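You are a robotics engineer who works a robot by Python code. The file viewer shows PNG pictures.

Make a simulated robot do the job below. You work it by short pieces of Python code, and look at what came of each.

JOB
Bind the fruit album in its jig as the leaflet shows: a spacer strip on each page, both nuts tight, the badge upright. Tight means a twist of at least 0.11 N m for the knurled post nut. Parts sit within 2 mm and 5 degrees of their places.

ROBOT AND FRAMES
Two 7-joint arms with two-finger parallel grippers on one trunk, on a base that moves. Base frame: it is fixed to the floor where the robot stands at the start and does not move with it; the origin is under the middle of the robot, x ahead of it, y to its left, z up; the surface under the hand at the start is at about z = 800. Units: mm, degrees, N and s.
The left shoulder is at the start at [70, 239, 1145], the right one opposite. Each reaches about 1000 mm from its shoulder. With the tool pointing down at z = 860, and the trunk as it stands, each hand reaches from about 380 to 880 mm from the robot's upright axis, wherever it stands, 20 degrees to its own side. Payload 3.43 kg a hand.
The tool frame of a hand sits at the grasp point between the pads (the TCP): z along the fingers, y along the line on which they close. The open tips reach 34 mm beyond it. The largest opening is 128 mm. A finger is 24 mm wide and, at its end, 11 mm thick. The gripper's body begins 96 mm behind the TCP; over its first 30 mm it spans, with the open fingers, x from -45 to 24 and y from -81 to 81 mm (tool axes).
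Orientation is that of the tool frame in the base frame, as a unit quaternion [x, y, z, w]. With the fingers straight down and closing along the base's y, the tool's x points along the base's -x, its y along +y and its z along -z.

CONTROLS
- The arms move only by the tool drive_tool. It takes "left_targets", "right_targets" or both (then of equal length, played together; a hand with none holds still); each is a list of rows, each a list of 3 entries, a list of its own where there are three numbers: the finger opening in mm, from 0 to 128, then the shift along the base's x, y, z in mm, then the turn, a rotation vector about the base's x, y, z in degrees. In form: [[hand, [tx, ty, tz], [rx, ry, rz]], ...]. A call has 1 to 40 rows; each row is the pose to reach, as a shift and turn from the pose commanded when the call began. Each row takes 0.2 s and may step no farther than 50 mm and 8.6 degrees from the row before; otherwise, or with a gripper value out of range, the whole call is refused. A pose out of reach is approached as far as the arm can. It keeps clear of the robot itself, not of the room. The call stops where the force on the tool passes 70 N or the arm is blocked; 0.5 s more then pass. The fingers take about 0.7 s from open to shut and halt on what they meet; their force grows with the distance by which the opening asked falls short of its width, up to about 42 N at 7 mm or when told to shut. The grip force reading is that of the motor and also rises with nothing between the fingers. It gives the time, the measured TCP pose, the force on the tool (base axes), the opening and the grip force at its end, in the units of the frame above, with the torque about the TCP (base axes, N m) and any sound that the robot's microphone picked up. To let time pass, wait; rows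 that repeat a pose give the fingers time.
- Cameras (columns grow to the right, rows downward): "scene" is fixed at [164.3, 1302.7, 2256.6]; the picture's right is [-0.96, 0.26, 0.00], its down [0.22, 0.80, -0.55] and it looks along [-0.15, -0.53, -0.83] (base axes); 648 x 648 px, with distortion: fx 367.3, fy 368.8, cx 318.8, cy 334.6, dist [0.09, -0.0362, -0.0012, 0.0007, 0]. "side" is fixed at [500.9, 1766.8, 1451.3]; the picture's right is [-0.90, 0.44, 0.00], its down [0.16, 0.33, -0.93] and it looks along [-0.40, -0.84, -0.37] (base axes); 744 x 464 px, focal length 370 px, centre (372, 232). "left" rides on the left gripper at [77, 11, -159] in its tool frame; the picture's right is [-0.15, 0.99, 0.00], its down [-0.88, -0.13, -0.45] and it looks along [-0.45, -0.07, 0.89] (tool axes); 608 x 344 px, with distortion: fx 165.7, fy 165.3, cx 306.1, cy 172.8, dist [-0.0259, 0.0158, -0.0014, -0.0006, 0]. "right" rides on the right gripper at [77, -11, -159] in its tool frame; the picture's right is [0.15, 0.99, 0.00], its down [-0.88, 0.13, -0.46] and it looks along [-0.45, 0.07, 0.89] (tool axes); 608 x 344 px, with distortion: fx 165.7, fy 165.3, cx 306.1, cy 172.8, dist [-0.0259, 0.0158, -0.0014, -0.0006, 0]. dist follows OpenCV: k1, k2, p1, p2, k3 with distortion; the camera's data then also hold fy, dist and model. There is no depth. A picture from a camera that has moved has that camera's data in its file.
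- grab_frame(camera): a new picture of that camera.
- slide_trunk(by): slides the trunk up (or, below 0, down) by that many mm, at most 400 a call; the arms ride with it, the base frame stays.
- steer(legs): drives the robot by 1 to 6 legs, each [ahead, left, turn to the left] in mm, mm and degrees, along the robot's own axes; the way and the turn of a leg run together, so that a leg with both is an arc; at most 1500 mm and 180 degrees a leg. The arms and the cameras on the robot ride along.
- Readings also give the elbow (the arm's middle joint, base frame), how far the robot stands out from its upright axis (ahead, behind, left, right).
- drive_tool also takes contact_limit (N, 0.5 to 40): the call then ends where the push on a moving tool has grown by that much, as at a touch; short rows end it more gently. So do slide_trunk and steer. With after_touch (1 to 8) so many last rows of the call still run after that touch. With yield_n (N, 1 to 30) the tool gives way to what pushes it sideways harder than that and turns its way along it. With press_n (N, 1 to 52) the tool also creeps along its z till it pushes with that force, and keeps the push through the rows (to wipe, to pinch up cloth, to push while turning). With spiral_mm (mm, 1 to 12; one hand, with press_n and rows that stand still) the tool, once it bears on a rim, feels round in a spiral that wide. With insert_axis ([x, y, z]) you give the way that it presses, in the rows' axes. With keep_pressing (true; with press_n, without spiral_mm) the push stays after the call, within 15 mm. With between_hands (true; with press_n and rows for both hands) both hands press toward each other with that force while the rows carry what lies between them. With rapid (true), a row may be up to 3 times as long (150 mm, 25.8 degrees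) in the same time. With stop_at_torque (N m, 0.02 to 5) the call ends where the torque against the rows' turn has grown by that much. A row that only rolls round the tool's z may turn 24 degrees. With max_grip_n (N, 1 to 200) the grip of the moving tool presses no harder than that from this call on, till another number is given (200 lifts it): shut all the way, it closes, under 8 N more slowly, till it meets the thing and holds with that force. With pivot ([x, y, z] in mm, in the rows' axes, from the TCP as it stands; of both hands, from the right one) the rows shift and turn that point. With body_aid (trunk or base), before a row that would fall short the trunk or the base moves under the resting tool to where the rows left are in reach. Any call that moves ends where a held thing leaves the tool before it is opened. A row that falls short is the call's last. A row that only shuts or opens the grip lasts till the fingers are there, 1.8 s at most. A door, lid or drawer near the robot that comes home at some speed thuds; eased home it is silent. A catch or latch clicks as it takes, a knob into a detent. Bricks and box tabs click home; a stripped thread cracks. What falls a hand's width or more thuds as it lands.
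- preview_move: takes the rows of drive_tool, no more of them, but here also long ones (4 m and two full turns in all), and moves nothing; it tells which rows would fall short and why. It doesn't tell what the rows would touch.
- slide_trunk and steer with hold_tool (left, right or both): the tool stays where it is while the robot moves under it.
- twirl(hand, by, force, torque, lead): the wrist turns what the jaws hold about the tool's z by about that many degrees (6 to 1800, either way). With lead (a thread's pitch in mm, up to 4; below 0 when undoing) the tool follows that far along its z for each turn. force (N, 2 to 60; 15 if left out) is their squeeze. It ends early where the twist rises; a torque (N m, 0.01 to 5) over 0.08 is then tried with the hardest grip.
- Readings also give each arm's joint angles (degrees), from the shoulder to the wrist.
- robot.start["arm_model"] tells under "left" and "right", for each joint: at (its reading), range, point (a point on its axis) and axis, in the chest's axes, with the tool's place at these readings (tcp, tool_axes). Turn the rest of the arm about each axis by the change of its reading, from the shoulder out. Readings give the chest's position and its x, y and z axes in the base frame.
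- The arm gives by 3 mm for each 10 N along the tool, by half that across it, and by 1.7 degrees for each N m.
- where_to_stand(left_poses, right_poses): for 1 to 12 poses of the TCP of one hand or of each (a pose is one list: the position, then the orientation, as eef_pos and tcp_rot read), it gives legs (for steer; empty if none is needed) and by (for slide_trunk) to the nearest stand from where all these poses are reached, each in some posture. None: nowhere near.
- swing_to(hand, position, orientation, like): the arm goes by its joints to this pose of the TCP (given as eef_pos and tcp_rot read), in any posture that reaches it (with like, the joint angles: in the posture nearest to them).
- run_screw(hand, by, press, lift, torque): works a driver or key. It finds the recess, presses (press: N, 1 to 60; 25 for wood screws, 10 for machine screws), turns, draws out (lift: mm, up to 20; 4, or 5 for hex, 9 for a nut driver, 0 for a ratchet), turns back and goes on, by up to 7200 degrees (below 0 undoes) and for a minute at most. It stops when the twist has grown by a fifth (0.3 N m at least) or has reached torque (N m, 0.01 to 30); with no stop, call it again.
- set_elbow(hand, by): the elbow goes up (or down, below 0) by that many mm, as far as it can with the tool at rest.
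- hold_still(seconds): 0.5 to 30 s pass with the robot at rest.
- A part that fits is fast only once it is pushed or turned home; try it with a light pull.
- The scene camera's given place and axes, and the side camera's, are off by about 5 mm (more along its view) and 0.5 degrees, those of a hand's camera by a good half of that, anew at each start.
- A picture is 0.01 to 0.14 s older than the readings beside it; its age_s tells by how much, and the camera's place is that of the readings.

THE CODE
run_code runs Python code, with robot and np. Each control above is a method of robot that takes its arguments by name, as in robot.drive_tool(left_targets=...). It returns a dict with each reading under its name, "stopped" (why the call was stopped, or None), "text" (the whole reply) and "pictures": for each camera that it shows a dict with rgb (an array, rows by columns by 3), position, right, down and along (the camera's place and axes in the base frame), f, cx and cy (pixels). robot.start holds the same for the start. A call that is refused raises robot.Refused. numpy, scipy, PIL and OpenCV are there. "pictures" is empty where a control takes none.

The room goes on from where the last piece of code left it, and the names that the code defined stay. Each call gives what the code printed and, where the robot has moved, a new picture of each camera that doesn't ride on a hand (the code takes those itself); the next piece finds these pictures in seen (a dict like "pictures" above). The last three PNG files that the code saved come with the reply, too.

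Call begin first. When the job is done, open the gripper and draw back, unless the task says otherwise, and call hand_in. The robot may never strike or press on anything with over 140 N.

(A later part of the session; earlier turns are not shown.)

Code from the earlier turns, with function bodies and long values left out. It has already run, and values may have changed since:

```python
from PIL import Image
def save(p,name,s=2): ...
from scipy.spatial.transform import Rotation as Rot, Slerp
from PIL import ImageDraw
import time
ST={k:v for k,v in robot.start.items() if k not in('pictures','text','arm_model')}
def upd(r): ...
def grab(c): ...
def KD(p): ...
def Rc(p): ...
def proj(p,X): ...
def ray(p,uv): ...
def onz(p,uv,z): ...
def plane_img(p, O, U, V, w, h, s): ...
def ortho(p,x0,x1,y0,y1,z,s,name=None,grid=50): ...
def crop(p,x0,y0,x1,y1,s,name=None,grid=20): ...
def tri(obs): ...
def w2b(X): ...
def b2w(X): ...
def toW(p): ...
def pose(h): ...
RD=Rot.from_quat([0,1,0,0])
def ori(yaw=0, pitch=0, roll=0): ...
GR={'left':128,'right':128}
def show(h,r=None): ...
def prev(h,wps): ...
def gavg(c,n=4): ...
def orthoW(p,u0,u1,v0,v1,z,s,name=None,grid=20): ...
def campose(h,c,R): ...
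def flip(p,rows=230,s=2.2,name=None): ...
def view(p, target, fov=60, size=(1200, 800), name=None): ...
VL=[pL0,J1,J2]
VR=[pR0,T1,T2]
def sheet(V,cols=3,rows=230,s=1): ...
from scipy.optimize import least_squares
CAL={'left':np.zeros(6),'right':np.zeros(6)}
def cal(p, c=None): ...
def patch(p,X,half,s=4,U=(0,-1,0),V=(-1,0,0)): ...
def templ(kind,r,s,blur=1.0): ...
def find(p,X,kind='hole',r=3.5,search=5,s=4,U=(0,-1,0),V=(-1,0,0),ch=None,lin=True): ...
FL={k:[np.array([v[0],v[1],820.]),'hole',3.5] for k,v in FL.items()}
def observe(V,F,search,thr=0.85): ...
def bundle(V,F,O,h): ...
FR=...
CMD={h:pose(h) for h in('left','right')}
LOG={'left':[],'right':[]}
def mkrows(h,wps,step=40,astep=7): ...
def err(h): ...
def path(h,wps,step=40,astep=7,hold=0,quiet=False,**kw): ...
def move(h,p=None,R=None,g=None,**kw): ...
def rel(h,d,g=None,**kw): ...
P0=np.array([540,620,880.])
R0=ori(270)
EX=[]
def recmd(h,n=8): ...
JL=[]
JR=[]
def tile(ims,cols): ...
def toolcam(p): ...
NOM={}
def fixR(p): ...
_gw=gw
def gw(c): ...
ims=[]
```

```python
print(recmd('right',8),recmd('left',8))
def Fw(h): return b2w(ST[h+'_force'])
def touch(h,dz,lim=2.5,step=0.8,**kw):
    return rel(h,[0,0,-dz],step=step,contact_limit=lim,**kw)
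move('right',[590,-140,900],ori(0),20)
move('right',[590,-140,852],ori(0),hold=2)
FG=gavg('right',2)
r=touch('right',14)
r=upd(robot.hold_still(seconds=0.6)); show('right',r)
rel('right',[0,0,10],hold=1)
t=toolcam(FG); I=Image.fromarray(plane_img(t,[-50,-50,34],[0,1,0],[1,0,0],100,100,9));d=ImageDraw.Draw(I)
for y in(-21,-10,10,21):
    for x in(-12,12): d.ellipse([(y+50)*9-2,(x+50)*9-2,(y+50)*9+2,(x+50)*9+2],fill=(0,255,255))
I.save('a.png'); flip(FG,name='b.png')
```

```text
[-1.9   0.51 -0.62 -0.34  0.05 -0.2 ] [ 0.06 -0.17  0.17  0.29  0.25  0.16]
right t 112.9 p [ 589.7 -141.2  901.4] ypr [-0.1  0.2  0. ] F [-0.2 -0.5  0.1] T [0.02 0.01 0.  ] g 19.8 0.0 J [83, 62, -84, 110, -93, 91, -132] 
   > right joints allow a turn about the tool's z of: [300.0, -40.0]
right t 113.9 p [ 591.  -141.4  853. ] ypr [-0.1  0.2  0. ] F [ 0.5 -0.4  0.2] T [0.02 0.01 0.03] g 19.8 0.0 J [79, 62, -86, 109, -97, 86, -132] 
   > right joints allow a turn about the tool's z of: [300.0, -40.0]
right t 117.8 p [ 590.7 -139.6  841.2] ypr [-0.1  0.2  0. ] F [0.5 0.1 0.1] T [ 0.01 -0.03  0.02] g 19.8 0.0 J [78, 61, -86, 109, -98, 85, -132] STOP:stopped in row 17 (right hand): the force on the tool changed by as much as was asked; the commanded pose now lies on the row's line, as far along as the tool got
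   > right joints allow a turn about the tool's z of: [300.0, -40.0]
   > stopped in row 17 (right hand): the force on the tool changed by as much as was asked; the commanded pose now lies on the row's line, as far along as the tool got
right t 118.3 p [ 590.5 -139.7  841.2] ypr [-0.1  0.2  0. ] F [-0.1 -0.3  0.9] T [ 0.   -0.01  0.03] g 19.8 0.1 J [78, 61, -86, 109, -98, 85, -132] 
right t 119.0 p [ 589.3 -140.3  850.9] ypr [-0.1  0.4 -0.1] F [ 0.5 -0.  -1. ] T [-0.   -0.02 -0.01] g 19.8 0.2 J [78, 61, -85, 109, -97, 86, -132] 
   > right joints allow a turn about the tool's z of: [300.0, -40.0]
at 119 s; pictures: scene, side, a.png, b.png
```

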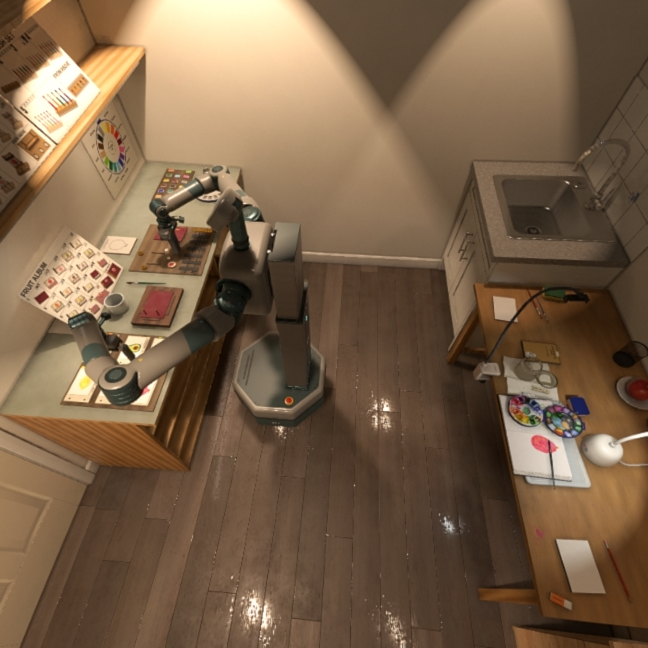

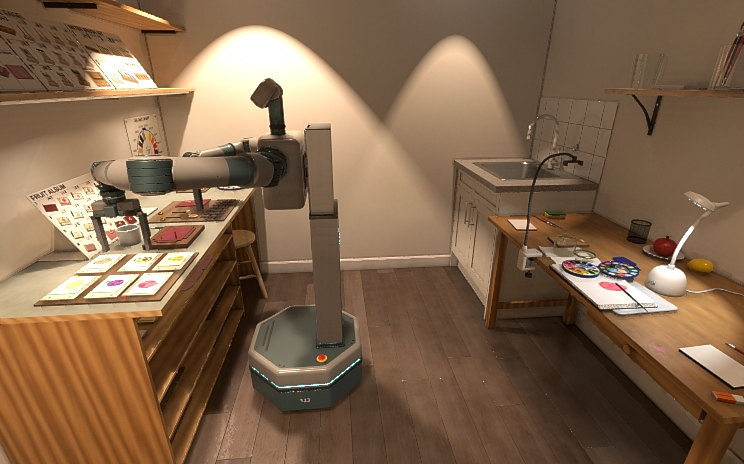

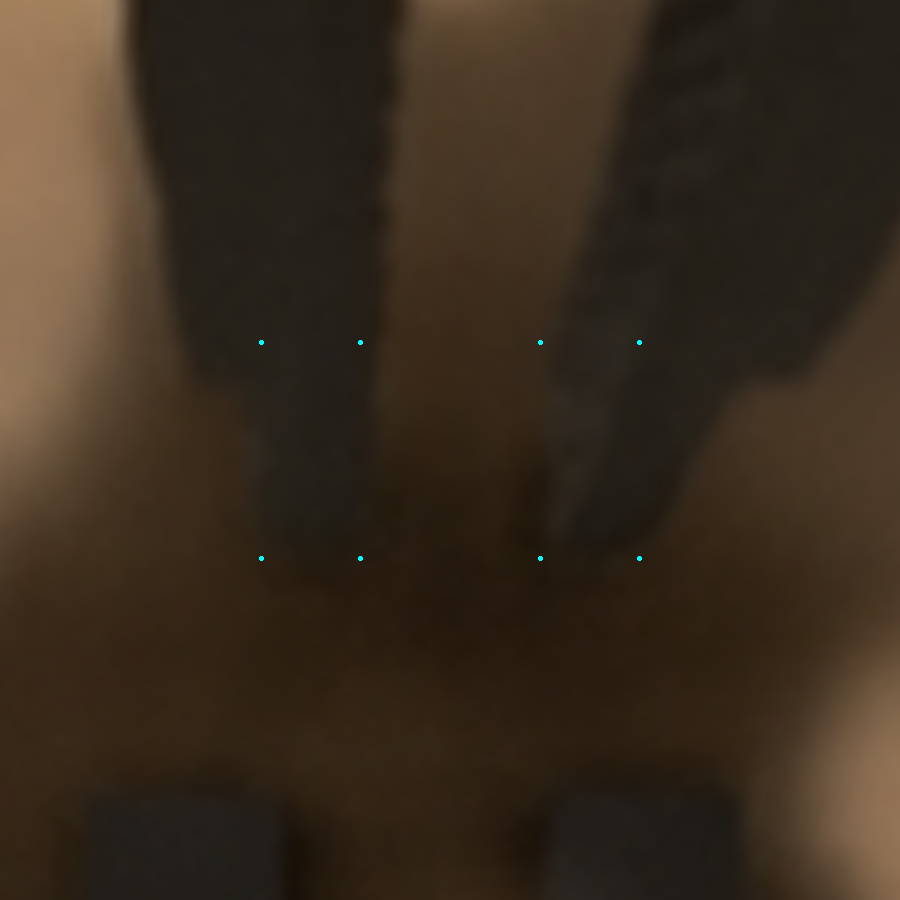

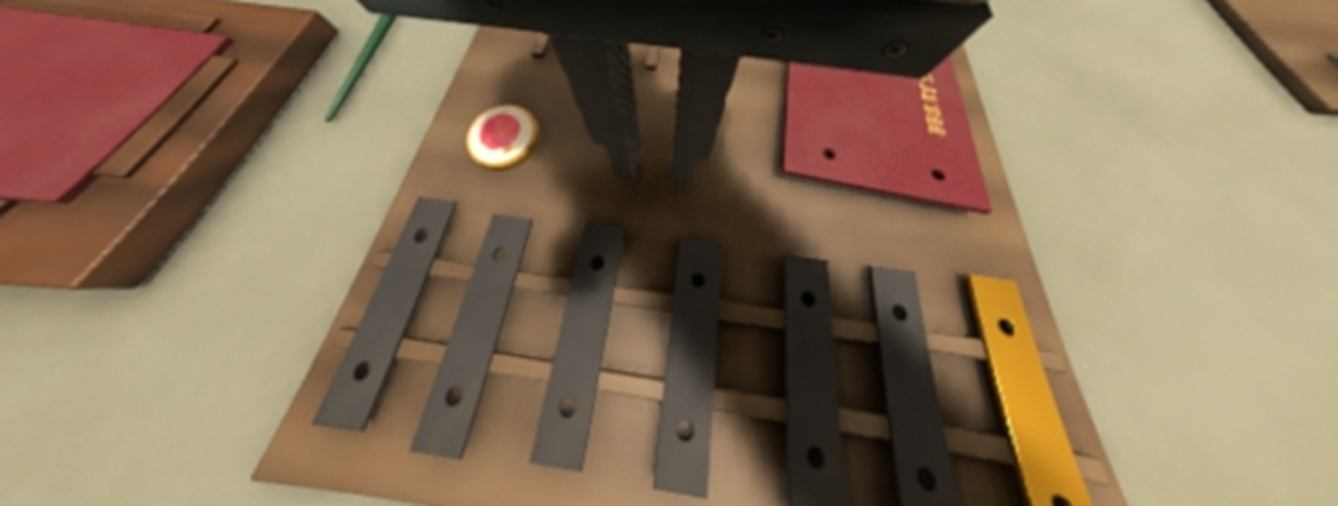

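```python
path('right',[([590,-140,900],None,None),([579,200,900],None,None),([579,200,872],None,None)],hold=2)
FGR=gavg('right',3)
r=touch('right',14); zr=[pose('right')[0][2]]
rel('right',[0,0,4],quiet=True); r=touch('right',7,quiet=True); zr.append(pose('right')[0][2])
path('right',[([579,200,930],None,None),([560,-60,930],None,None)])
path('left',[([579,400,950],ori(90),20),([579,200,950],None,None),([579,200,872],None,None)],hold=2)
FGL=gavg('left',3)
r=touch('left',14); zl=[pose('left')[0][2]]
rel('left',[0,0,4],quiet=True); r=touch('left',7,quiet=True); zl.append(pose('left')[0][2])
move('left',[579,200,930])
print(zr,zl)
def fingpic(p,w=10,s=9,half=35,g=0.6):
    t=toolcam(p); a=plane_img(t,[-half,-half,34],[0,1,0],[1,0,0],2*half,2*half,s); a=(255*(a/255)**g).astype(np.uint8)
    I=Image.fromarray(a);d=ImageDraw.Draw(I)
    for y in(-w-11,-w,w,w+11):
        for x in(-12,12): d.ellipse([(y+half)*s-2,(x+half)*s-2,(y+half)*s+2,(x+half)*s+2],fill=(0,255,255))
    return I
tile([fingpic(FGL),fingpic(FGR)],2).save('a.png')
```

```text
right t 121.9 p [578.3 200.1 873.7] ypr [-0.3  0.3 -0.2] F [-0.3 -0.9  0.4] T [0.   0.02 0.02] g 19.8 0.0 J [82, 22, -87, 107, -97, 92, -95] 
   > right joints allow a turn about the tool's z of: [270.0, -70.0]
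right t 125.5 p [578.9 200.  863.8] ypr [-0.1  0.1 -0.1] F [-0.8 -0.6  0.1] T [ 0.01 -0.03 -0.01] g 19.8 0.1 J [82, 22, -87, 107, -98, 92, -95] STOP:stopped in row 15 (right hand): the force on the tool changed by as much as was asked; the commanded pose now lies on the row's line, as far along as the tool got
   > right joints allow a turn about the tool's z of: [270.0, -70.0]
   > stopped in row 15 (right hand): the force on the tool changed by as much as was asked; the commanded pose now lies on the row's line, as far along as the tool got
right t 128.7 p [579.4 199.9 864.8] ypr [-0.1  0.1 -0.1] F [ 0.4 -0.   0.1] T [-0.02 -0.01 -0.01] g 19.8 0.0 J [82, 22, -87, 107, -98, 92, -95] STOP:stopped in row 8 (right hand): the force on the tool changed by as much as was asked; the commanded pose now lies on the row's line, as far along as the tool got
   > right joints allow a turn about the tool's z of: [270.0, -70.0]
   > stopped in row 8 (right hand): the force on the tool changed by as much as was asked; the commanded pose now lies on the row's line, as far along as the tool got
right t 131.1 p [558.9 -61.9 928.7] ypr [-0.1  0.1  0. ] F [ 0.5 -0.2 -0.2] T [-0.03 -0.01  0.03] g 19.8 0.0 J [86, 56, -82, 119, -90, 95, -118] 
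   > right joints allow a turn about the tool's z of: [290.0, -50.0]
left t 134.3 p [579.  198.3 868.8] ypr [90.2 -0.   0. ] F [-0.   0.1  0.4] T [-0.03  0.01 -0.02] g 19.9 0.0 J [100, 10, -108, 100, -84, 72, -3] 
   > left joints allow a turn about the tool's z of: [160.0, -200.0]
left t 137.5 p [579.2 199.3 863.5] ypr [90.2 -0.   0. ] F [0.2 0.1 0.7] T [0.01 0.01 0.03] g 19.9 0.0 J [99, 10, -108, 100, -84, 72, -2] STOP:stopped in row 13 (left hand): the force on the tool changed by as much as was asked; the commanded pose now lies on the row's line, as far along as the tool got
   > left joints allow a turn about the tool's z of: [160.0, -200.0]
   > stopped in row 13 (left hand): the force on the tool changed by as much as was asked; the commanded pose now lies on the row's line, as far along as the tool got
left t 140.1 p [578.7 198.4 863.2] ypr [90.2 -0.   0. ] F [-0.3  0.3 -0.2] T [0.01 0.   0.  ] g 19.9 0.0 J [99, 10, -108, 100, -84, 72, -2] STOP:stopped in row 8 (left hand): the force on the tool changed by as much as was asked; the commanded pose now lies on the row's line, as far along as the tool got
   > left joints allow a turn about the tool's z of: [160.0, -200.0]
   > stopped in row 8 (left hand): the force on the tool changed by as much as was asked; the commanded pose now lies on the row's line, as far along as the tool got
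left t 141.1 p [577.7 200.7 930.8] ypr [90.2 -0.   0. ] F [ 1.   0.2 -0.3] T [-0.02 -0.02 -0.02] g 19.9 0.0 J [104, 11, -104, 101, -79, 76, -4] 
   > left joints allow a turn about the tool's z of: [160.0, -210.0]
[np.float64(863.8), np.float64(864.8)] [np.float64(863.5), np.float64(863.2)]
at 141 s; pictures: scene, side, a.png
```

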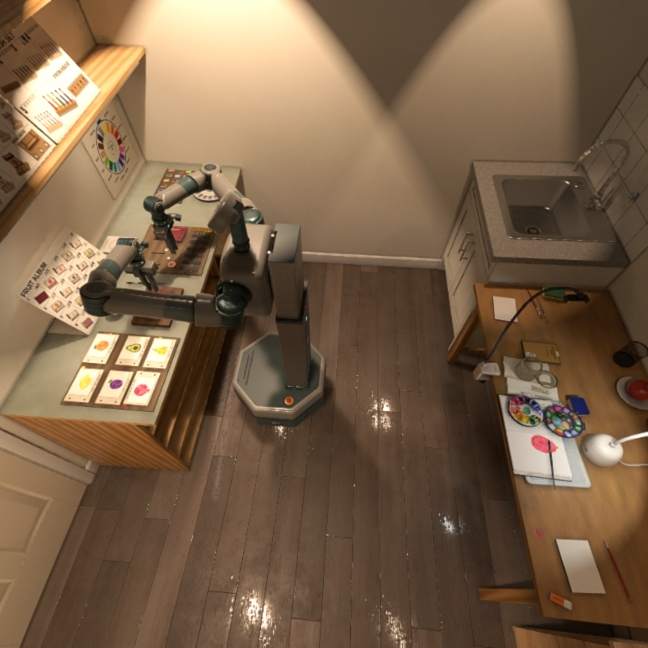

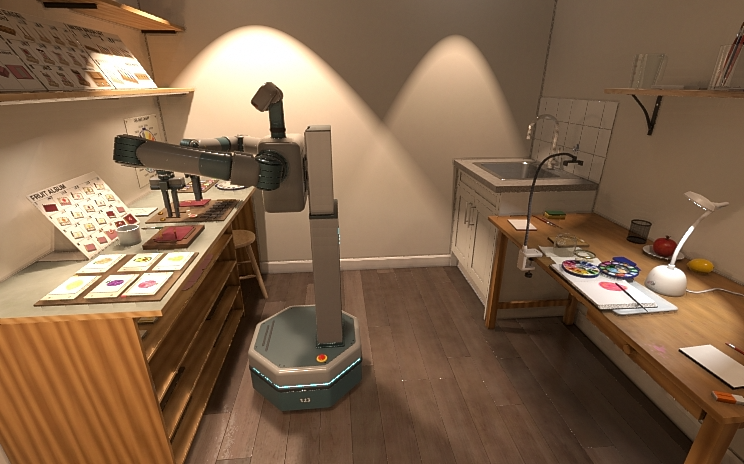

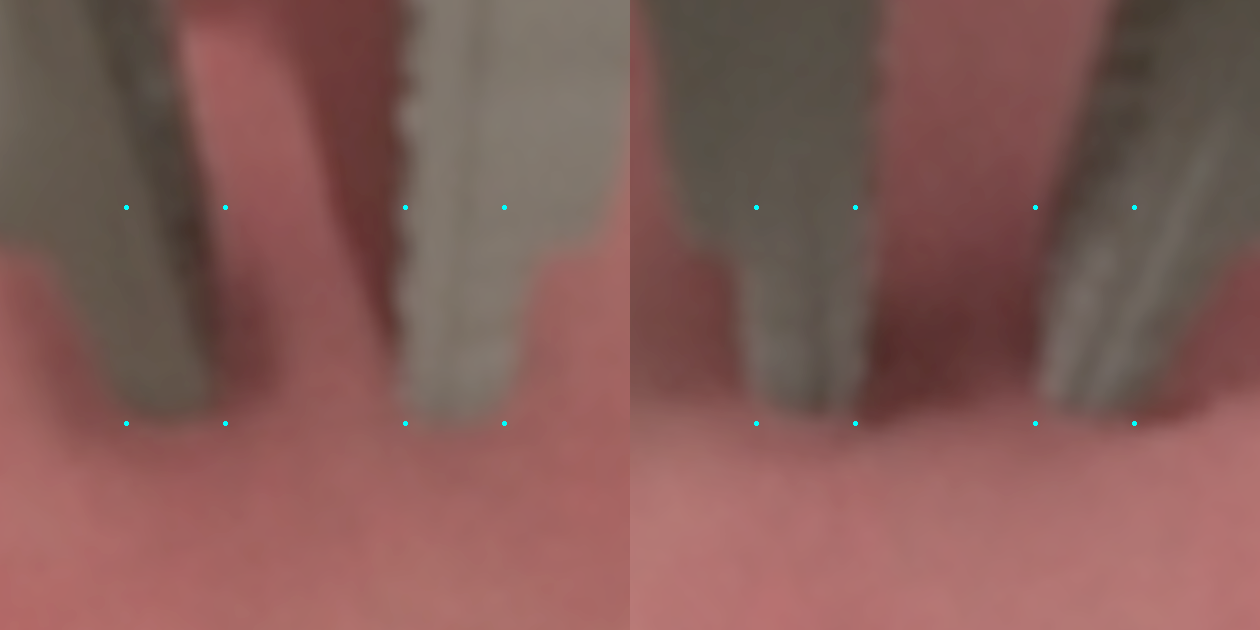

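```python
move('left',[579,215,875],ori(90),80,hold=3,quiet=True)
FG80=gavg('left',3)
move('left',[579,215,869],ori(90),hold=1,quiet=True)
r=touch('left',9,quiet=True)
rel('left',[0,0,4],quiet=True); r=touch('left',7,quiet=True)
move('left',[579,215,875],ori(90),50,hold=3,quiet=True)
FG50=gavg('left',3)
move('left',[579,215,930],ori(90),103,hold=3)
FG103=gavg('left',3)
def fp2(p,w):
    t=toolcam(p); s=9; a=plane_img(t,[-20,-70,34],[0,1,0],[1,0,0],140,40,s); a=(255*(a/255)**0.7).astype(np.uint8)
    I=Image.fromarray(a);d=ImageDraw.Draw(I)
    for y in(-w-11,-w,w,w+11):
        for x in(-12,12): d.ellipse([(y+70)*s-2,(x+20)*s-2,(y+70)*s+2,(x+20)*s+2],fill=(0,255,255))
    return I
tile([fp2(FG50,25),fp2(FG80,40),fp2(FG103,51.5)],1).save('a.png')
print(FG50['grip'],FG80['grip'],FG103['grip'])
```

```text
left t 146.0 p [579.7 215.4 863.9] ypr [89.6  0.2  0. ] F [ 0.4 -0.  -0.9] T [-0.01  0.01 -0.03] g 80.2 0.1 J [99, 12, -109, 102, -84, 72, -4] STOP:stopped in row 11 (left hand): the force on the tool changed by as much as was asked; the commanded pose now lies on the row's line, as far along as the tool got
   > left joints allow a turn about the tool's z of: [160.0, -200.0]
   > stopped in row 11 (left hand): the force on the tool changed by as much as was asked; the commanded pose now lies on the row's line, as far along as the tool got
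left t 148.9 p [578.8 215.4 864.1] ypr [89.6  0.2  0. ] F [-0.1  0.9  0.8] T [-0.02  0.02 -0.01] g 80.2 0.1 J [99, 12, -109, 102, -84, 72, -4] STOP:stopped in row 9 (left hand): the force on the tool changed by as much as was asked; the commanded pose now lies on the row's line, as far along as the tool got
   > left joints allow a turn about the tool's z of: [160.0, -180.0]
   > stopped in row 9 (left hand): the force on the tool changed by as much as was asked; the commanded pose now lies on the row's line, as far along as the tool got
left t 151.6 p [580.1 216.5 929.3] ypr [90.1 -0.2  0.1] F [ 1.1 -0.7 -0.3] T [ 0.01  0.   -0.01] g 103.1 0.2 J [104, 14, -104, 102, -79, 76, -5] 
   > left joints allow a turn about the tool's z of: [160.0, -200.0]
49.9 80.2 103.1
at 152 s; pictures: scene, side, a.png
```

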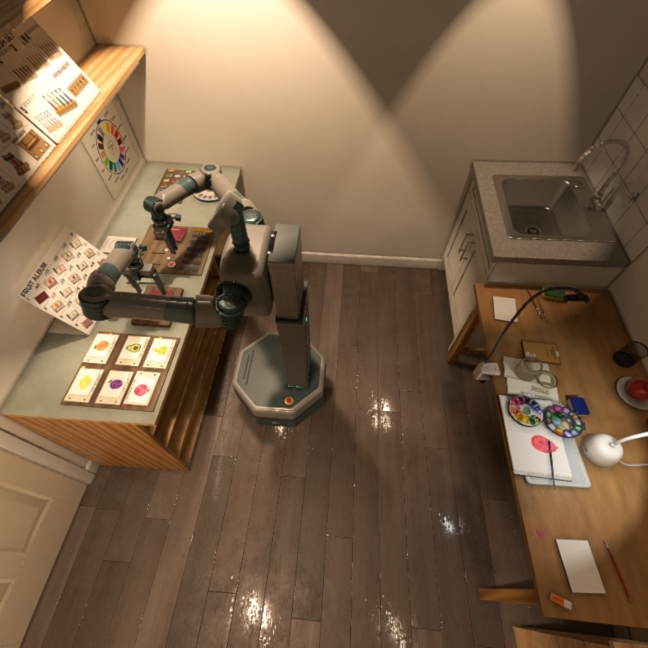

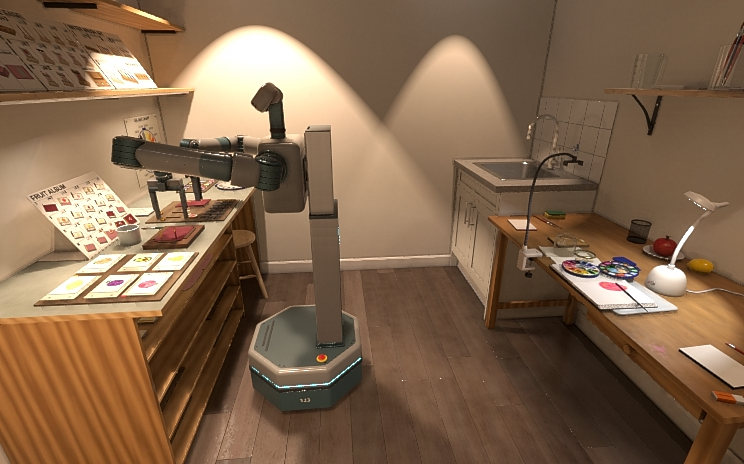

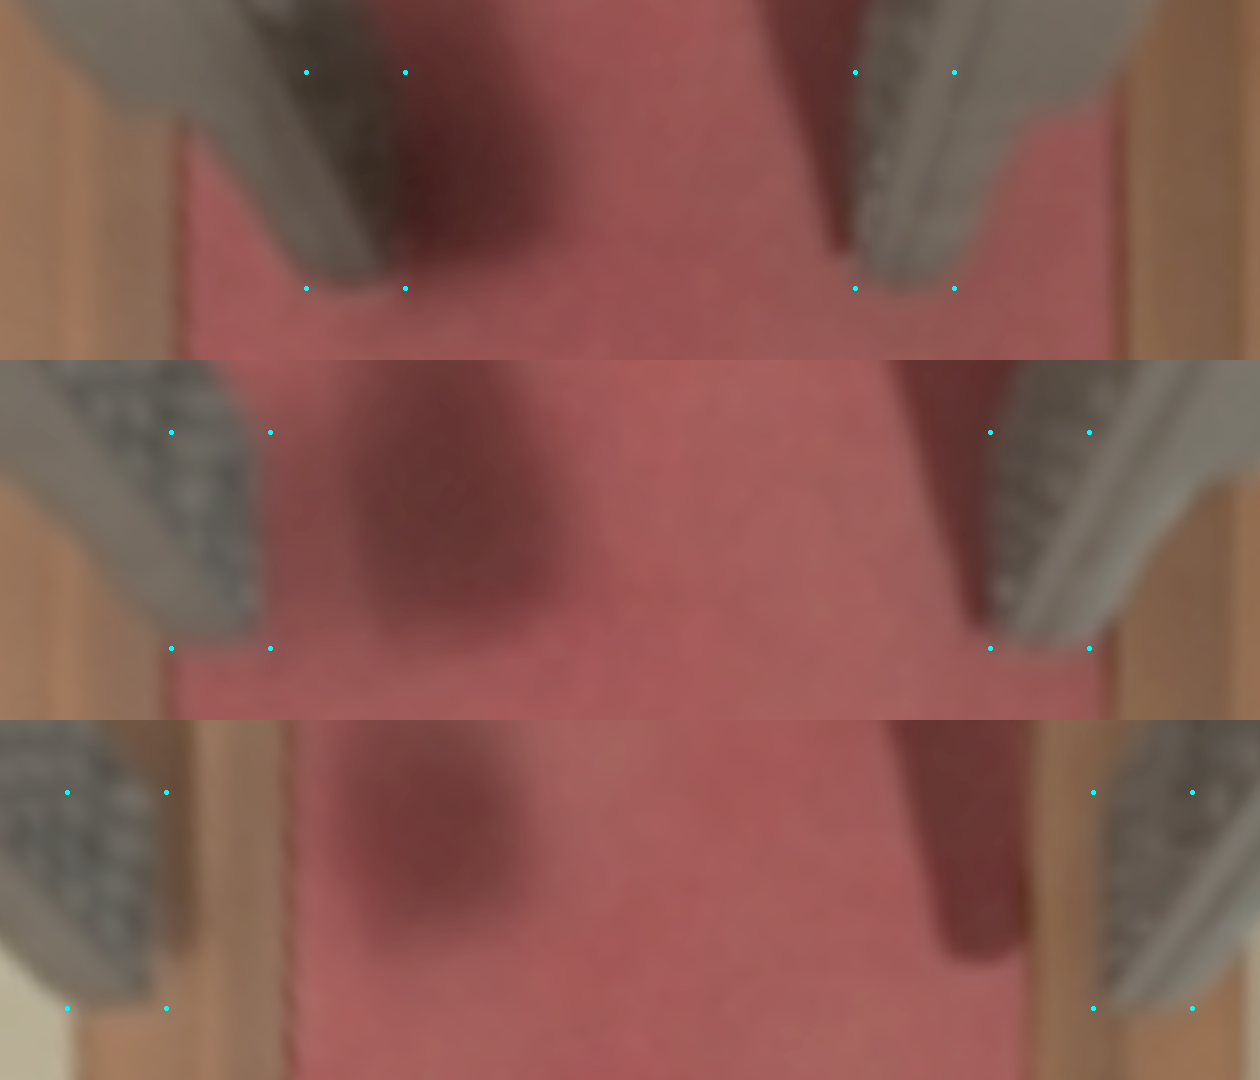

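```python
FC={'left':proj(toolcam(FG80),[-0.1,-0.55,34]),'right':proj(toolcam(FGR),[-1.1,0.95,34])}
FT={'p0':[np.array([609,294,873.]),'disc',2.2],'p1':[np.array([549,294,873.]),'disc',2.2]}
ALLV=VL+JL+[FGL,FG80,FG103]+EX[:4]+VR+JR+[FGR,FG]
FA={**FL,**FR,**FT}
def yel(im): return im[...,1]
def observe2(V,F,search):
    O=[]
    for i,p in enumerate(V):
        q=cal(p)
        for k,(X,kind,r) in F.items():
            d=X-q['position']
            if np.linalg.norm(d)>380 or -d[2]/np.linalg.norm(d)<0.7: continue
            Y,sc,uv=find(q,X,kind,r,search,ch=yel if kind=='disc' else None)
            if sc>(0.86 if kind=='disc' else 0.9): O.append((i,k,uv,sc))
    return O
def pert(q,e):
    q=dict(q); q['position']=q['position']+e[:3]
    dR=Rot.from_rotvec(np.radians(e[3:])); q['position']=q['tcp']+e[:3]+dR.apply(q['position']-e[:3]-q['tcp'])
    q['right'],q['down'],q['along']=dR.apply(Rc(q)); q['tcp']=q['tcp']+e[:3]; q['R']=dR*q['R']; return q
def bundle2(V,F,O):
    keys=[k for k in F if sum(o[1]==k for o in O)>=3]; O=[o for o in O if o[1] in keys]
    vs=sorted(set(o[0] for o in O)); nk=len(keys)
    grp={i:([keys.index(o[1]) for o in O if o[0]==i],np.array([o[2] for o in O if o[0]==i]),np.array([0.4 if F[o[1]][1]=='disc' else 0.2 for o in O if o[0]==i])) for i in vs}
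    pairs=[(keys.index(k),keys.index(k[:-1]+'1')) for k in keys if k[-1]=='0' and k[0]!='w' and k[:-1]+'1' in keys]
    def res(x):
        C={'left':x[:6],'right':x[6:12]}; X=x[12:12+3*nk].reshape(-1,3); E=x[12+3*nk:].reshape(-1,6); r=[]
        for j,i in enumerate(vs):
            q=pert(cal(V[i],C[V[i]['hand']]),E[j]); r.append(((proj(q,X[grp[i][0]])-grp[i][1])/grp[i][2][:,None]).ravel())
        r.append((E/np.array([.5,.5,.5,.06,.06,.06])).ravel())
        for h,p in(('left',FG80),('right',FGR)):
            r.append(C[h]/np.array([3,3,3,.4,.4,.4]))
            q=cal(p,C[h]); r.append((proj(q,p['tcp']+p['R'].apply([0,0,34]))-FC[h])/np.array([.2,.4]))
        r.append([(np.linalg.norm(X[a]-X[b])-60)/0.3 for a,b in pairs]); r.append([(X[a][2]-X[b][2])/0.3 for a,b in pairs])
        return np.concatenate(r)
    x0=np.r_[CAL['left'],CAL['right'],np.ravel([F[k][0] for k in keys]),np.zeros(6*len(vs))]
    s=least_squares(res,x0,loss='soft_l1',f_scale=1.5,max_nfev=12)
    CAL['left']=s.x[:6];CAL['right']=s.x[6:12]
    for j,k in enumerate(keys): F[k][0]=s.x[12+3*j:15+3*j]
    sd=np.sqrt(np.diag(np.linalg.inv(s.jac.T@s.jac)))
    print('n',len(O),'chi',np.sqrt(np.mean(res(s.x)[:2*len(O)]**2)),CAL,sd[:12]); E=s.x[12+3*nk:].reshape(-1,6); print('view noise',E.std(0))
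    for j,k in enumerate(keys): print(k,F[k][0],sd[12+3*j:15+3*j],sum(o[1]==k for o in O))
    return O,dict(zip(vs,E))
t0=time.time()
O=observe2(ALLV,FA,4); O,EV=bundle2(ALLV,FA,O); print(time.time()-t0)
print([(o[0],ALLV[o[0]]['hand'][0],o[1],round(o[3],2),onz(cal(ALLV[o[0]]),o[2],FA['p0'][0][2])[0][:2].round(1).tolist()) for o in O if o[1] in('p0','p1')])
```

```text
n 255 chi 0.5141179945302649 {'left': array([-2.65, -1.6 ,  3.3 , -0.16,  0.09, -0.11]), 'right': array([-1.32, -3.24, -1.52,  0.24, -0.56,  0.  ])} [0.3  0.26 0.78 0.05 0.06 0.07 0.35 0.28 0.78 0.05 0.07 0.05]
view noise [0.51 0.55 0.37 0.01 0.01 0.02]
or0 [777.24 548.15 817.81] [0.38 0.31 0.91] 5
or1 [717.41 548.58 817.87] [0.3  0.25 0.9 ] 8
av0 [636.17 547.93 817.82] [0.17 0.19 0.83] 16
av1 [576.49 548.42 817.83] [0.16 0.18 0.82] 18
pe0 [515.74 550.68 817.78] [0.19 0.2  0.83] 16
pe1 [455.95 551.08 817.8 ] [0.25 0.24 0.84] 11
po0 [530.57 593.81 817.81] [0.19 0.2  0.84] 14
po1 [470.72 594.73 817.82] [0.25 0.24 0.85] 9
pl0 [645.19 726.77 818.2 ] [0.29 0.3  0.86] 11
pl1 [585.52 727.24 818.25] [0.26 0.29 0.87] 11
le1 [712.14 726.82 818.05] [0.36 0.34 0.88] 10
w0 [631.05 -94.47 810.81] [0.23 0.22 0.85] 11
w1 [ 661.08 -152.91  810.76] [0.28 0.24 0.91] 7
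c0 [ 609.3  -237.17  824.05] [0.27 0.3  0.88] 9
c1 [ 605.15 -296.86  824.25] [0.3  0.37 0.89] 6
b0 [ 533.33 -317.03  818.74] [0.33 0.45 0.93] 6
s00 [532.54 -23.51 818.86] [0.22 0.29 0.88] 8
s10 [529.56 -68.24 818.1 ] [0.25 0.25 0.85] 6
s11 [469.66 -68.6  817.94] [0.26 0.27 0.86] 7
s20 [ 533.04 -118.65  818.15] [0.25 0.24 0.87] 6
s21 [ 472.98 -119.24  818.18] [0.28 0.24 0.87] 8
s30 [ 532.6  -170.01  818.87] [0.25 0.23 0.87] 10
s31 [ 472.76 -170.52  818.82] [0.29 0.29 0.89] 5
s40 [ 531.69 -224.58  818.22] [0.28 0.29 0.91] 7
s50 [ 532.05 -268.31  818.19] [0.32 0.37 0.91] 4
s51 [ 472.32 -268.89  818.16] [0.34 0.36 0.9 ] 6
p0 [608.39 293.41 876.77] [0.25 0.29 0.92] 11
p1 [548.46 293.45 876.84] [0.22 0.29 0.93] 9
13.466663599014282
[(1, 'l', 'p0', 0.91, [608.3, 293.6]), (1, 'l', 'p1', 0.89, [548.3, 293.3]), (3, 'l', 'p0', 0.99, [608.6, 292.7]), (3, 'l', 'p1', 0.99, [548.5, 292.8]), (15, 'l', 'p0', 0.93, [608.7, 292.3]), (15, 'l', 'p1', 0.87, [548.5, 292.3]), (16, 'l', 'p0', 0.97, [609.0, 293.1]), (17, 'l', 'p0', 0.96, [607.9, 293.5]), (17, 'l', 'p1', 0.97, [548.0, 293.3]), (18, 'l', 'p0', 0.91, [607.8, 292.6]), (21, 'l', 'p0', 0.96, [610.1, 293.4]), (40, 'r', 'p1', 0.95, [548.9, 293.3]), (41, 'r', 'p0', 0.91, [608.4, 295.0]), (41, 'r', 'p1', 0.99, [548.6, 294.7]), (42, 'r', 'p1', 0.96, [548.3, 293.8]), (43, 'r', 'p0', 0.9, [608.5, 293.6]), (44, 'r', 'p0', 0.99, [607.7, 294.8]), (44, 'r', 'p1', 0.99, [547.9, 294.9]), (45, 'r', 'p0', 0.87, [607.0, 293.6]), (45, 'r', 'p1', 0.87, [547.9, 294.0])]
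at 152 s; pictures: none, as the robot has not moved
```

```python
POST=np.array([[608.4,293.4,876.8],[548.45,293.4,876.8]])
path('left',[([560,450,940],ori(90),50),([520,600,930],ori(180),None),([501.5,657,900],ori(270),None)],astep=8.4)
move('left',[501.5,657,862],hold=1)
r=touch('left',14,lim=2)
rel('left',[0,0,4],quiet=True); r=touch('left',7,lim=2,quiet=True)
move('left',[501.2,632,868],g=103,hold=3)
p=gavg('left',3)
def toolimg(p,z,x0=-70,x1=120,y0=-80,y1=80,s=6,name=None,grid=10):
    t=toolcam(p); a=plane_img(t,[x0,y0,z],[0,1,0],[1,0,0],y1-y0,x1-x0,s)
    I=Image.fromarray(a);d=ImageDraw.Draw(I)
    if grid:
        for x in range(-(-x0//grid)*grid,x1,grid):
            d.text((2,(x-x0)*s-5),str(x),fill=(0,255,255))
            for y in range(-(-y0//grid)*grid,y1,grid):
                X,Y=(y-y0)*s,(x-x0)*s; d.point([(X,Y),(X+1,Y),(X-1,Y),(X,Y+1),(X,Y-1)],fill=(0,200,255))
        for y in range(-(-y0//grid)*grid,y1,grid): d.text(((y-y0)*s-6,2),str(y),fill=(0,255,255))
    if name:I.save(name)
    return I
orthoW(cal(p),430,600,570,750,819,6,'a.png',10)
```

```text
left t 158.4 p [503.8 658.3 898.7] ypr [-89.9  -0.2  -0.3] F [ 1.  -0.1  0.2] T [0.02 0.02 0.02] g 50.3 0.0 J [114, 73, -120, 122, -88, 81, 136] 
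   > left joints allow a turn about the tool's z of: [300.0, -30.0]
left t 159.3 p [500.3 658.8 861.8] ypr [-89.9  -0.2  -0.3] F [ 0.  -0.1 -0.7] T [-0.01 -0.    0.01] g 50.3 0.0 J [110, 73, -121, 121, -92, 77, 137] 
   > left joints allow a turn about the tool's z of: [310.0, -30.0]
left t 162.6 p [502.4 656.6 852.5] ypr [-89.9  -0.1  -0.2] F [ 0.2 -0.6 -0.2] T [-0.01 -0.    0.01] g 50.3 0.1 J [109, 73, -121, 121, -92, 76, 137] STOP:stopped in row 14 (left hand): the force on the tool changed by as much as was asked; the commanded pose now lies on the row's line, as far along as the tool got
   > left joints allow a turn about the tool's z of: [310.0, -30.0]
   > stopped in row 14 (left hand): the force on the tool changed by as much as was asked; the commanded pose now lies on the row's line, as far along as the tool got
left t 165.4 p [501.8 657.6 853.6] ypr [-89.9  -0.1  -0.2] F [0.1 0.  1.5] T [ 0.02 -0.   -0.02] g 50.3 0.0 J [108, 73, -121, 121, -92, 76, 137] STOP:stopped in row 9 (left hand): the force on the tool changed by as much as was asked; the commanded pose now lies on the row's line, as far along as the tool got
   > left joints allow a turn about the tool's z of: [310.0, -30.0]
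   > stopped in row 9 (left hand): the force on the tool changed by as much as was asked; the commanded pose now lies on the row's line, as far along as the tool got
left t 166.2 p [501.9 632.2 866.6] ypr [-89.9  -0.1  -0.2] F [-0.5 -1.   0.5] T [-0.01  0.02 -0.02] g 102.8 0.1 J [109, 70, -120, 123, -91, 77, 142] 
   > left joints allow a turn about the tool's z of: [310.0, -30.0]
at 166 s; pictures: scene, side, a.png
```

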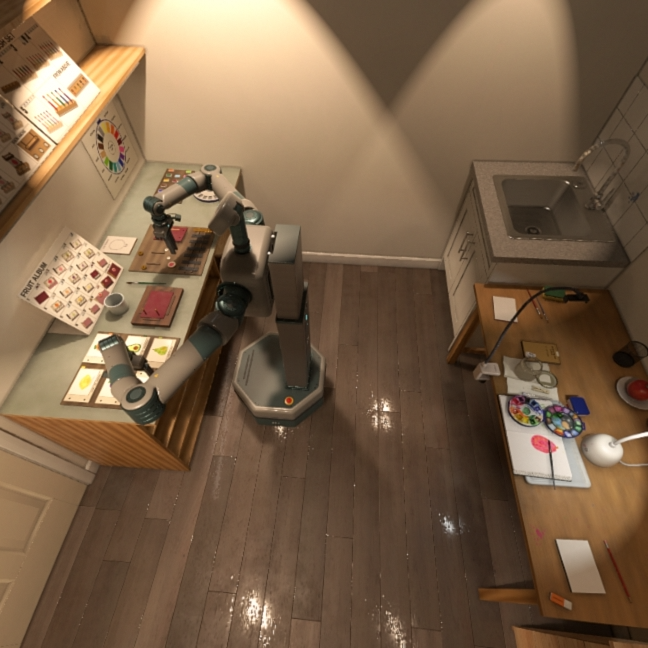

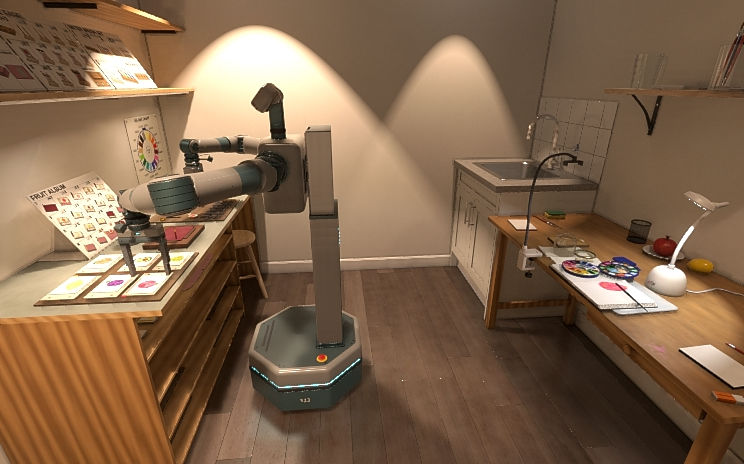

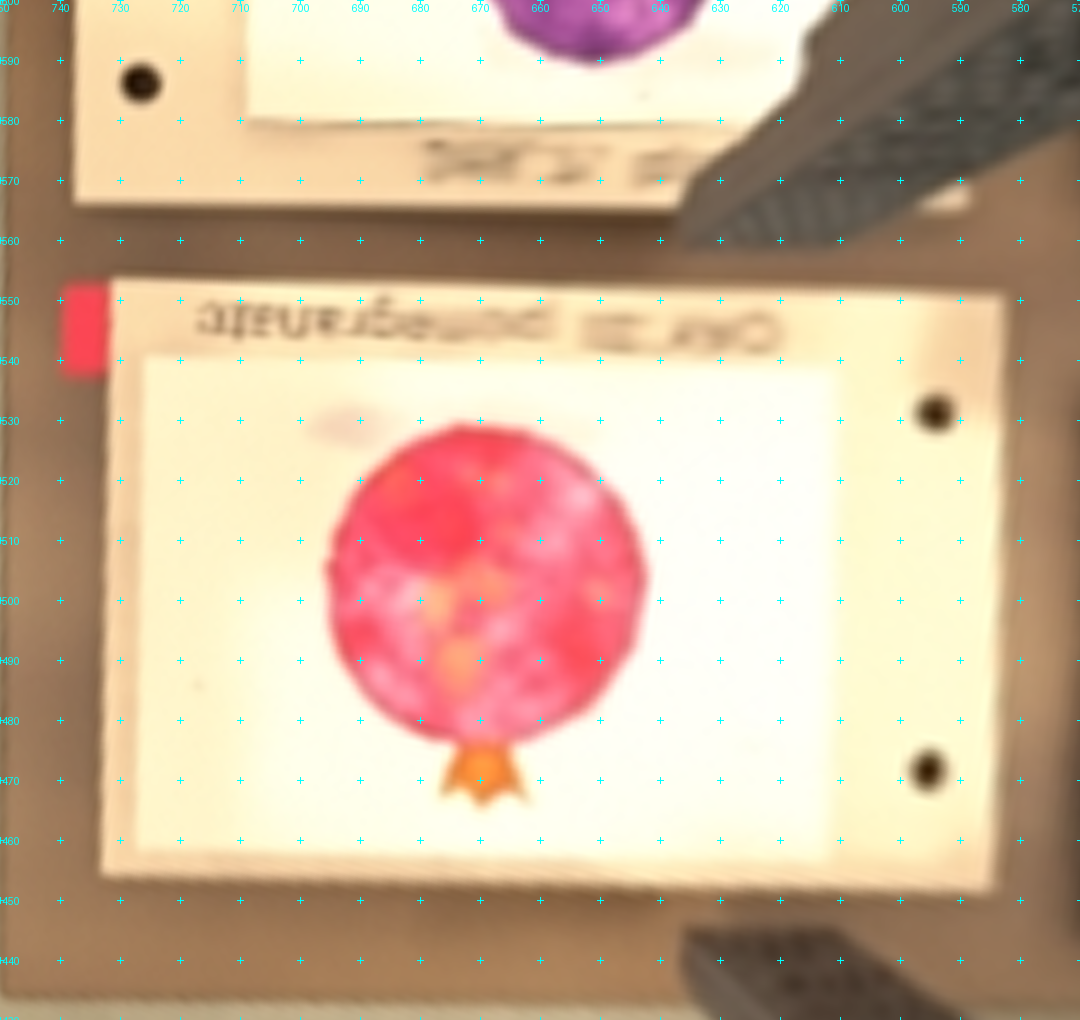

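```python
def holes(p,H,search=4,r=3.5,kind='hole',ch=None):
    q=cal(p); out=[find(q,X,kind,r,search,ch=ch) for X in H]
    return np.array([o[0] if o[0] is not None else [np.nan]*3 for o in out]),[round(o[1],2) for o in out]
def intool(p,X): return p['R'].inv().apply(np.asarray(X)-p['tcp'])
move('left',[501.0,632,857],ori(269.1),hold=2)
p=gavg('left',2)
H,sc=holes(p,[FL['po0'][0],FL['po1'][0]]); print(H,sc,intool(p,H),err('left'))
toolimg(p,p['tcp'][2]-818.5,-60,110,-80,80,6,'a.png')
```

```text
left t 166.9 p [500.7 632.2 856. ] ypr [-90.7  -0.    0.2] F [-0.2  0.2 -0.8] T [-0.   -0.02 -0.04] g 102.8 0.2 J [108, 70, -120, 124, -93, 76, 141] 
   > left joints allow a turn about the tool's z of: [310.0, -30.0]
[[531.42 593.51 817.81]
 [471.21 594.62 817.82]] [0.97, 0.98] [[-35.93  28.81  38.68]
 [-35.65 -31.41  38.6 ]] [-0.31  0.18 -1.    0.03 -0.16  0.15]
at 167 s; pictures: scene, side, a.png
```

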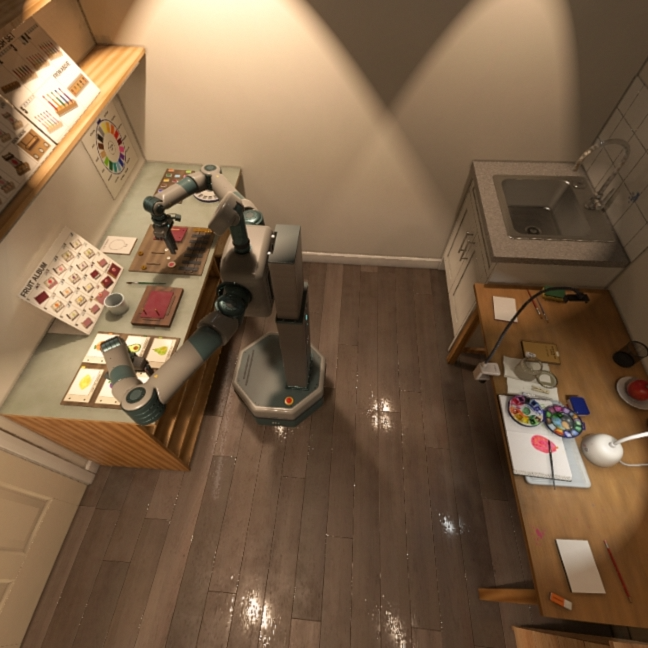

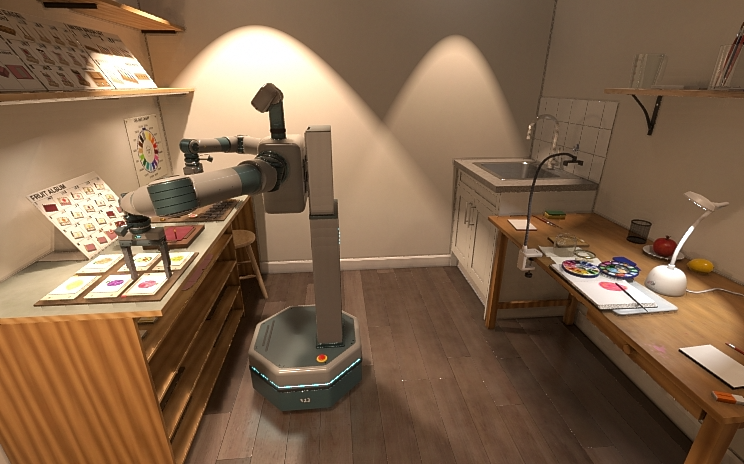

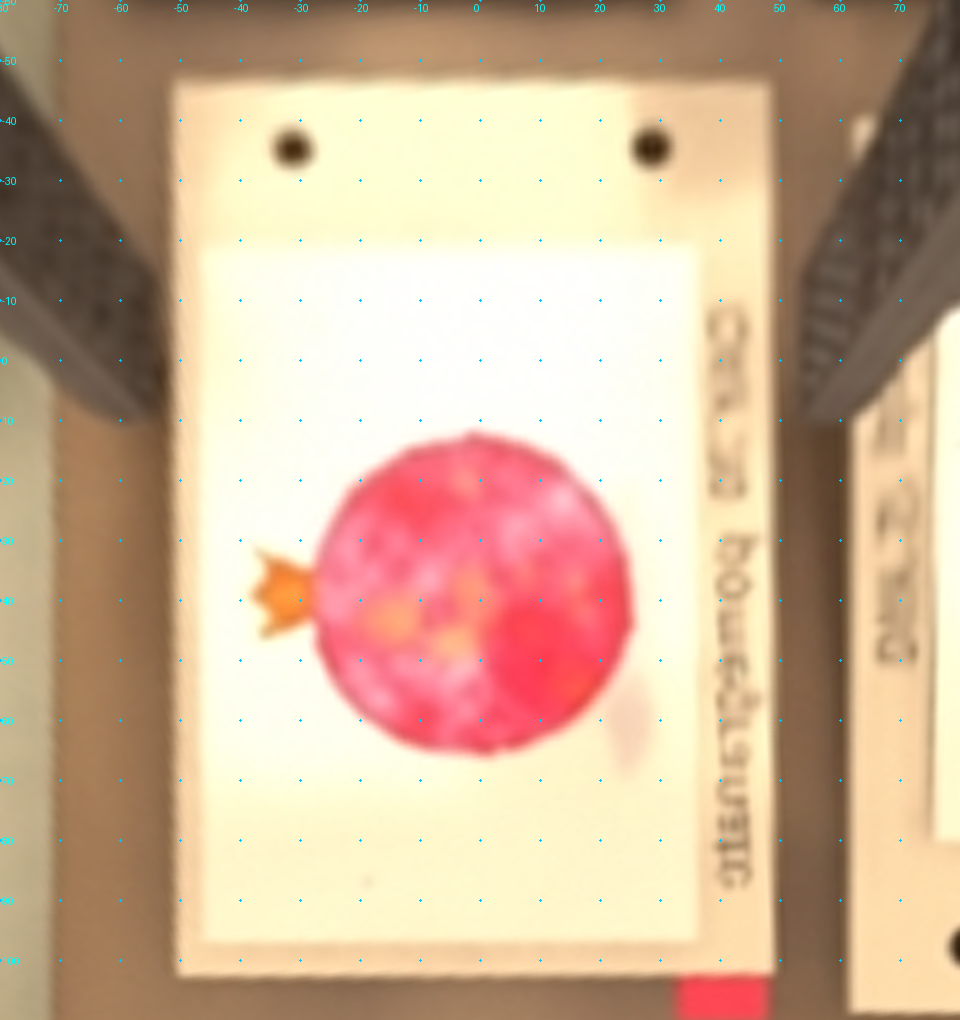

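```python
print(p['tcp'],pose('left')[0],CMD['left'][0])
for i in range(5):
    if i%2: upd(robot.hold_still(seconds=0.5))
    else:
        rel('left',[0,0,3],quiet=True);rel('left',[0,0,-3],quiet=True,hold=1)
    g=robot.grab_frame(camera='left')
    p=gw('left');H,sc=holes(p,[FL['po0'][0],FL['po1'][0]])
    print(p['tcp'],pose('left')[0],H.mean(0),intool(p,H).mean(0), 'true', p['tcp']-H.mean(0)+(FL['po0'][0]+FL['po1'][0])/2)
print(g['text'],g['taken'])
```

```text
[503.05 629.86 856.44] [500.69 632.18 856.  ] [501. 632. 857.]
[502.89 629.25 856.61] [501.35 631.26 856.7 ] [501.32 594.16 817.81] [-35.11  -1.18  38.8 ] true [502.22 629.37 856.61]
[502.14 630.61 857.09] [501.2 631.1 856.6] [500.63 595.4  817.81] [-35.27  -1.13  39.23] true [502.15 629.47 857.09]
[502.26 630.26 856.48] [500.52 631.48 857.5 ] [501.03 594.8  817.81] [-35.43  -0.87  38.7 ] true [501.88 629.73 856.48]
[502.14 630.24 856.37] [500.43 631.45 857.4 ] [500.95 594.83 817.81] [-35.39  -0.83  38.59] true [501.84 629.69 856.37]
[503.42 629.42 857.45] [502.   631.82 856.5 ] [501.17 594.11 817.81] [-35.35  -1.85  39.61] true [502.89 629.57 857.45]
taken
at 171 s; pictures: scene, side
```

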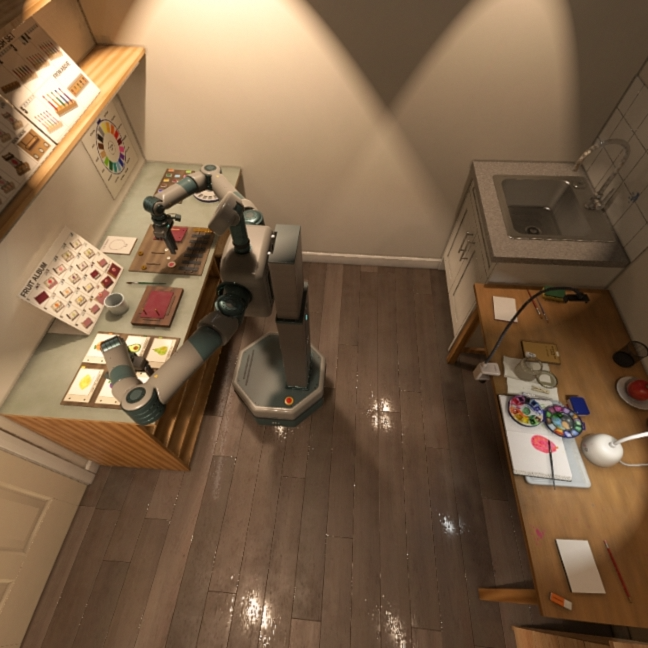

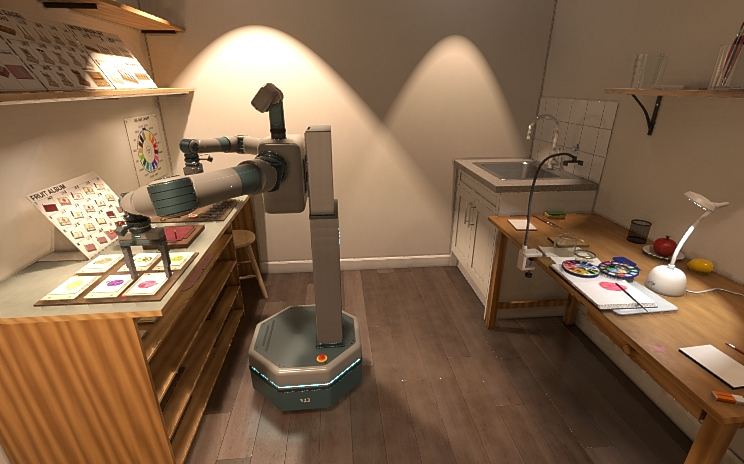

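```python
DIF={'left':[],'right':[]}
_gw2=gw
def gw(c):
    p=_gw2(c)
    if c in NOM:
        d=p['tcp']-pose(c)[0]; e=(p['R']*RD.inv()).as_euler('ZYX',degrees=True)[0]
        row=np.r_[d,e,p['tcp']]
        if not DIF[c] or np.abs(DIF[c][-1]-row).max()>1e-6: DIF[c].append(row)
        p['cmd']=CMD[c][0].copy()
    return p
rel('left',[-1.5,0,0],hold=1,quiet=True)
p=gw('left');H,sc=holes(p,[FL['po0'][0],FL['po1'][0]]);print(intool(p,H))
r=rel('left',[0,0,-10.5],step=0.8,contact_limit=2,hold=1)
p=gavg('left',2);H,sc=holes(p,[FL['po0'][0],FL['po1'][0]]);print(intool(p,H),p['tcp'])
toolimg(p,p['tcp'][2]-818.5,-60,110,-80,80,6,'a.png')
```

```text
[[-35.23  30.31  38.95]
 [-34.9  -29.74  38.76]]
left t 175.0 p [499.5 632.3 845.6] ypr [-90.7   0.    0.3] F [ 0.1 -0.1  0. ] T [0.02 0.01 0.03] g 102.8 0.0 J [106, 70, -120, 124, -94, 75, 141] 
   > left joints allow a turn about the tool's z of: [310.0, -30.0]
[[-35.51  30.68  27.6 ]
 [-35.18 -29.27  27.42]] [501.43 630.61 845.31]
at 175 s; pictures: scene, side, a.png
```

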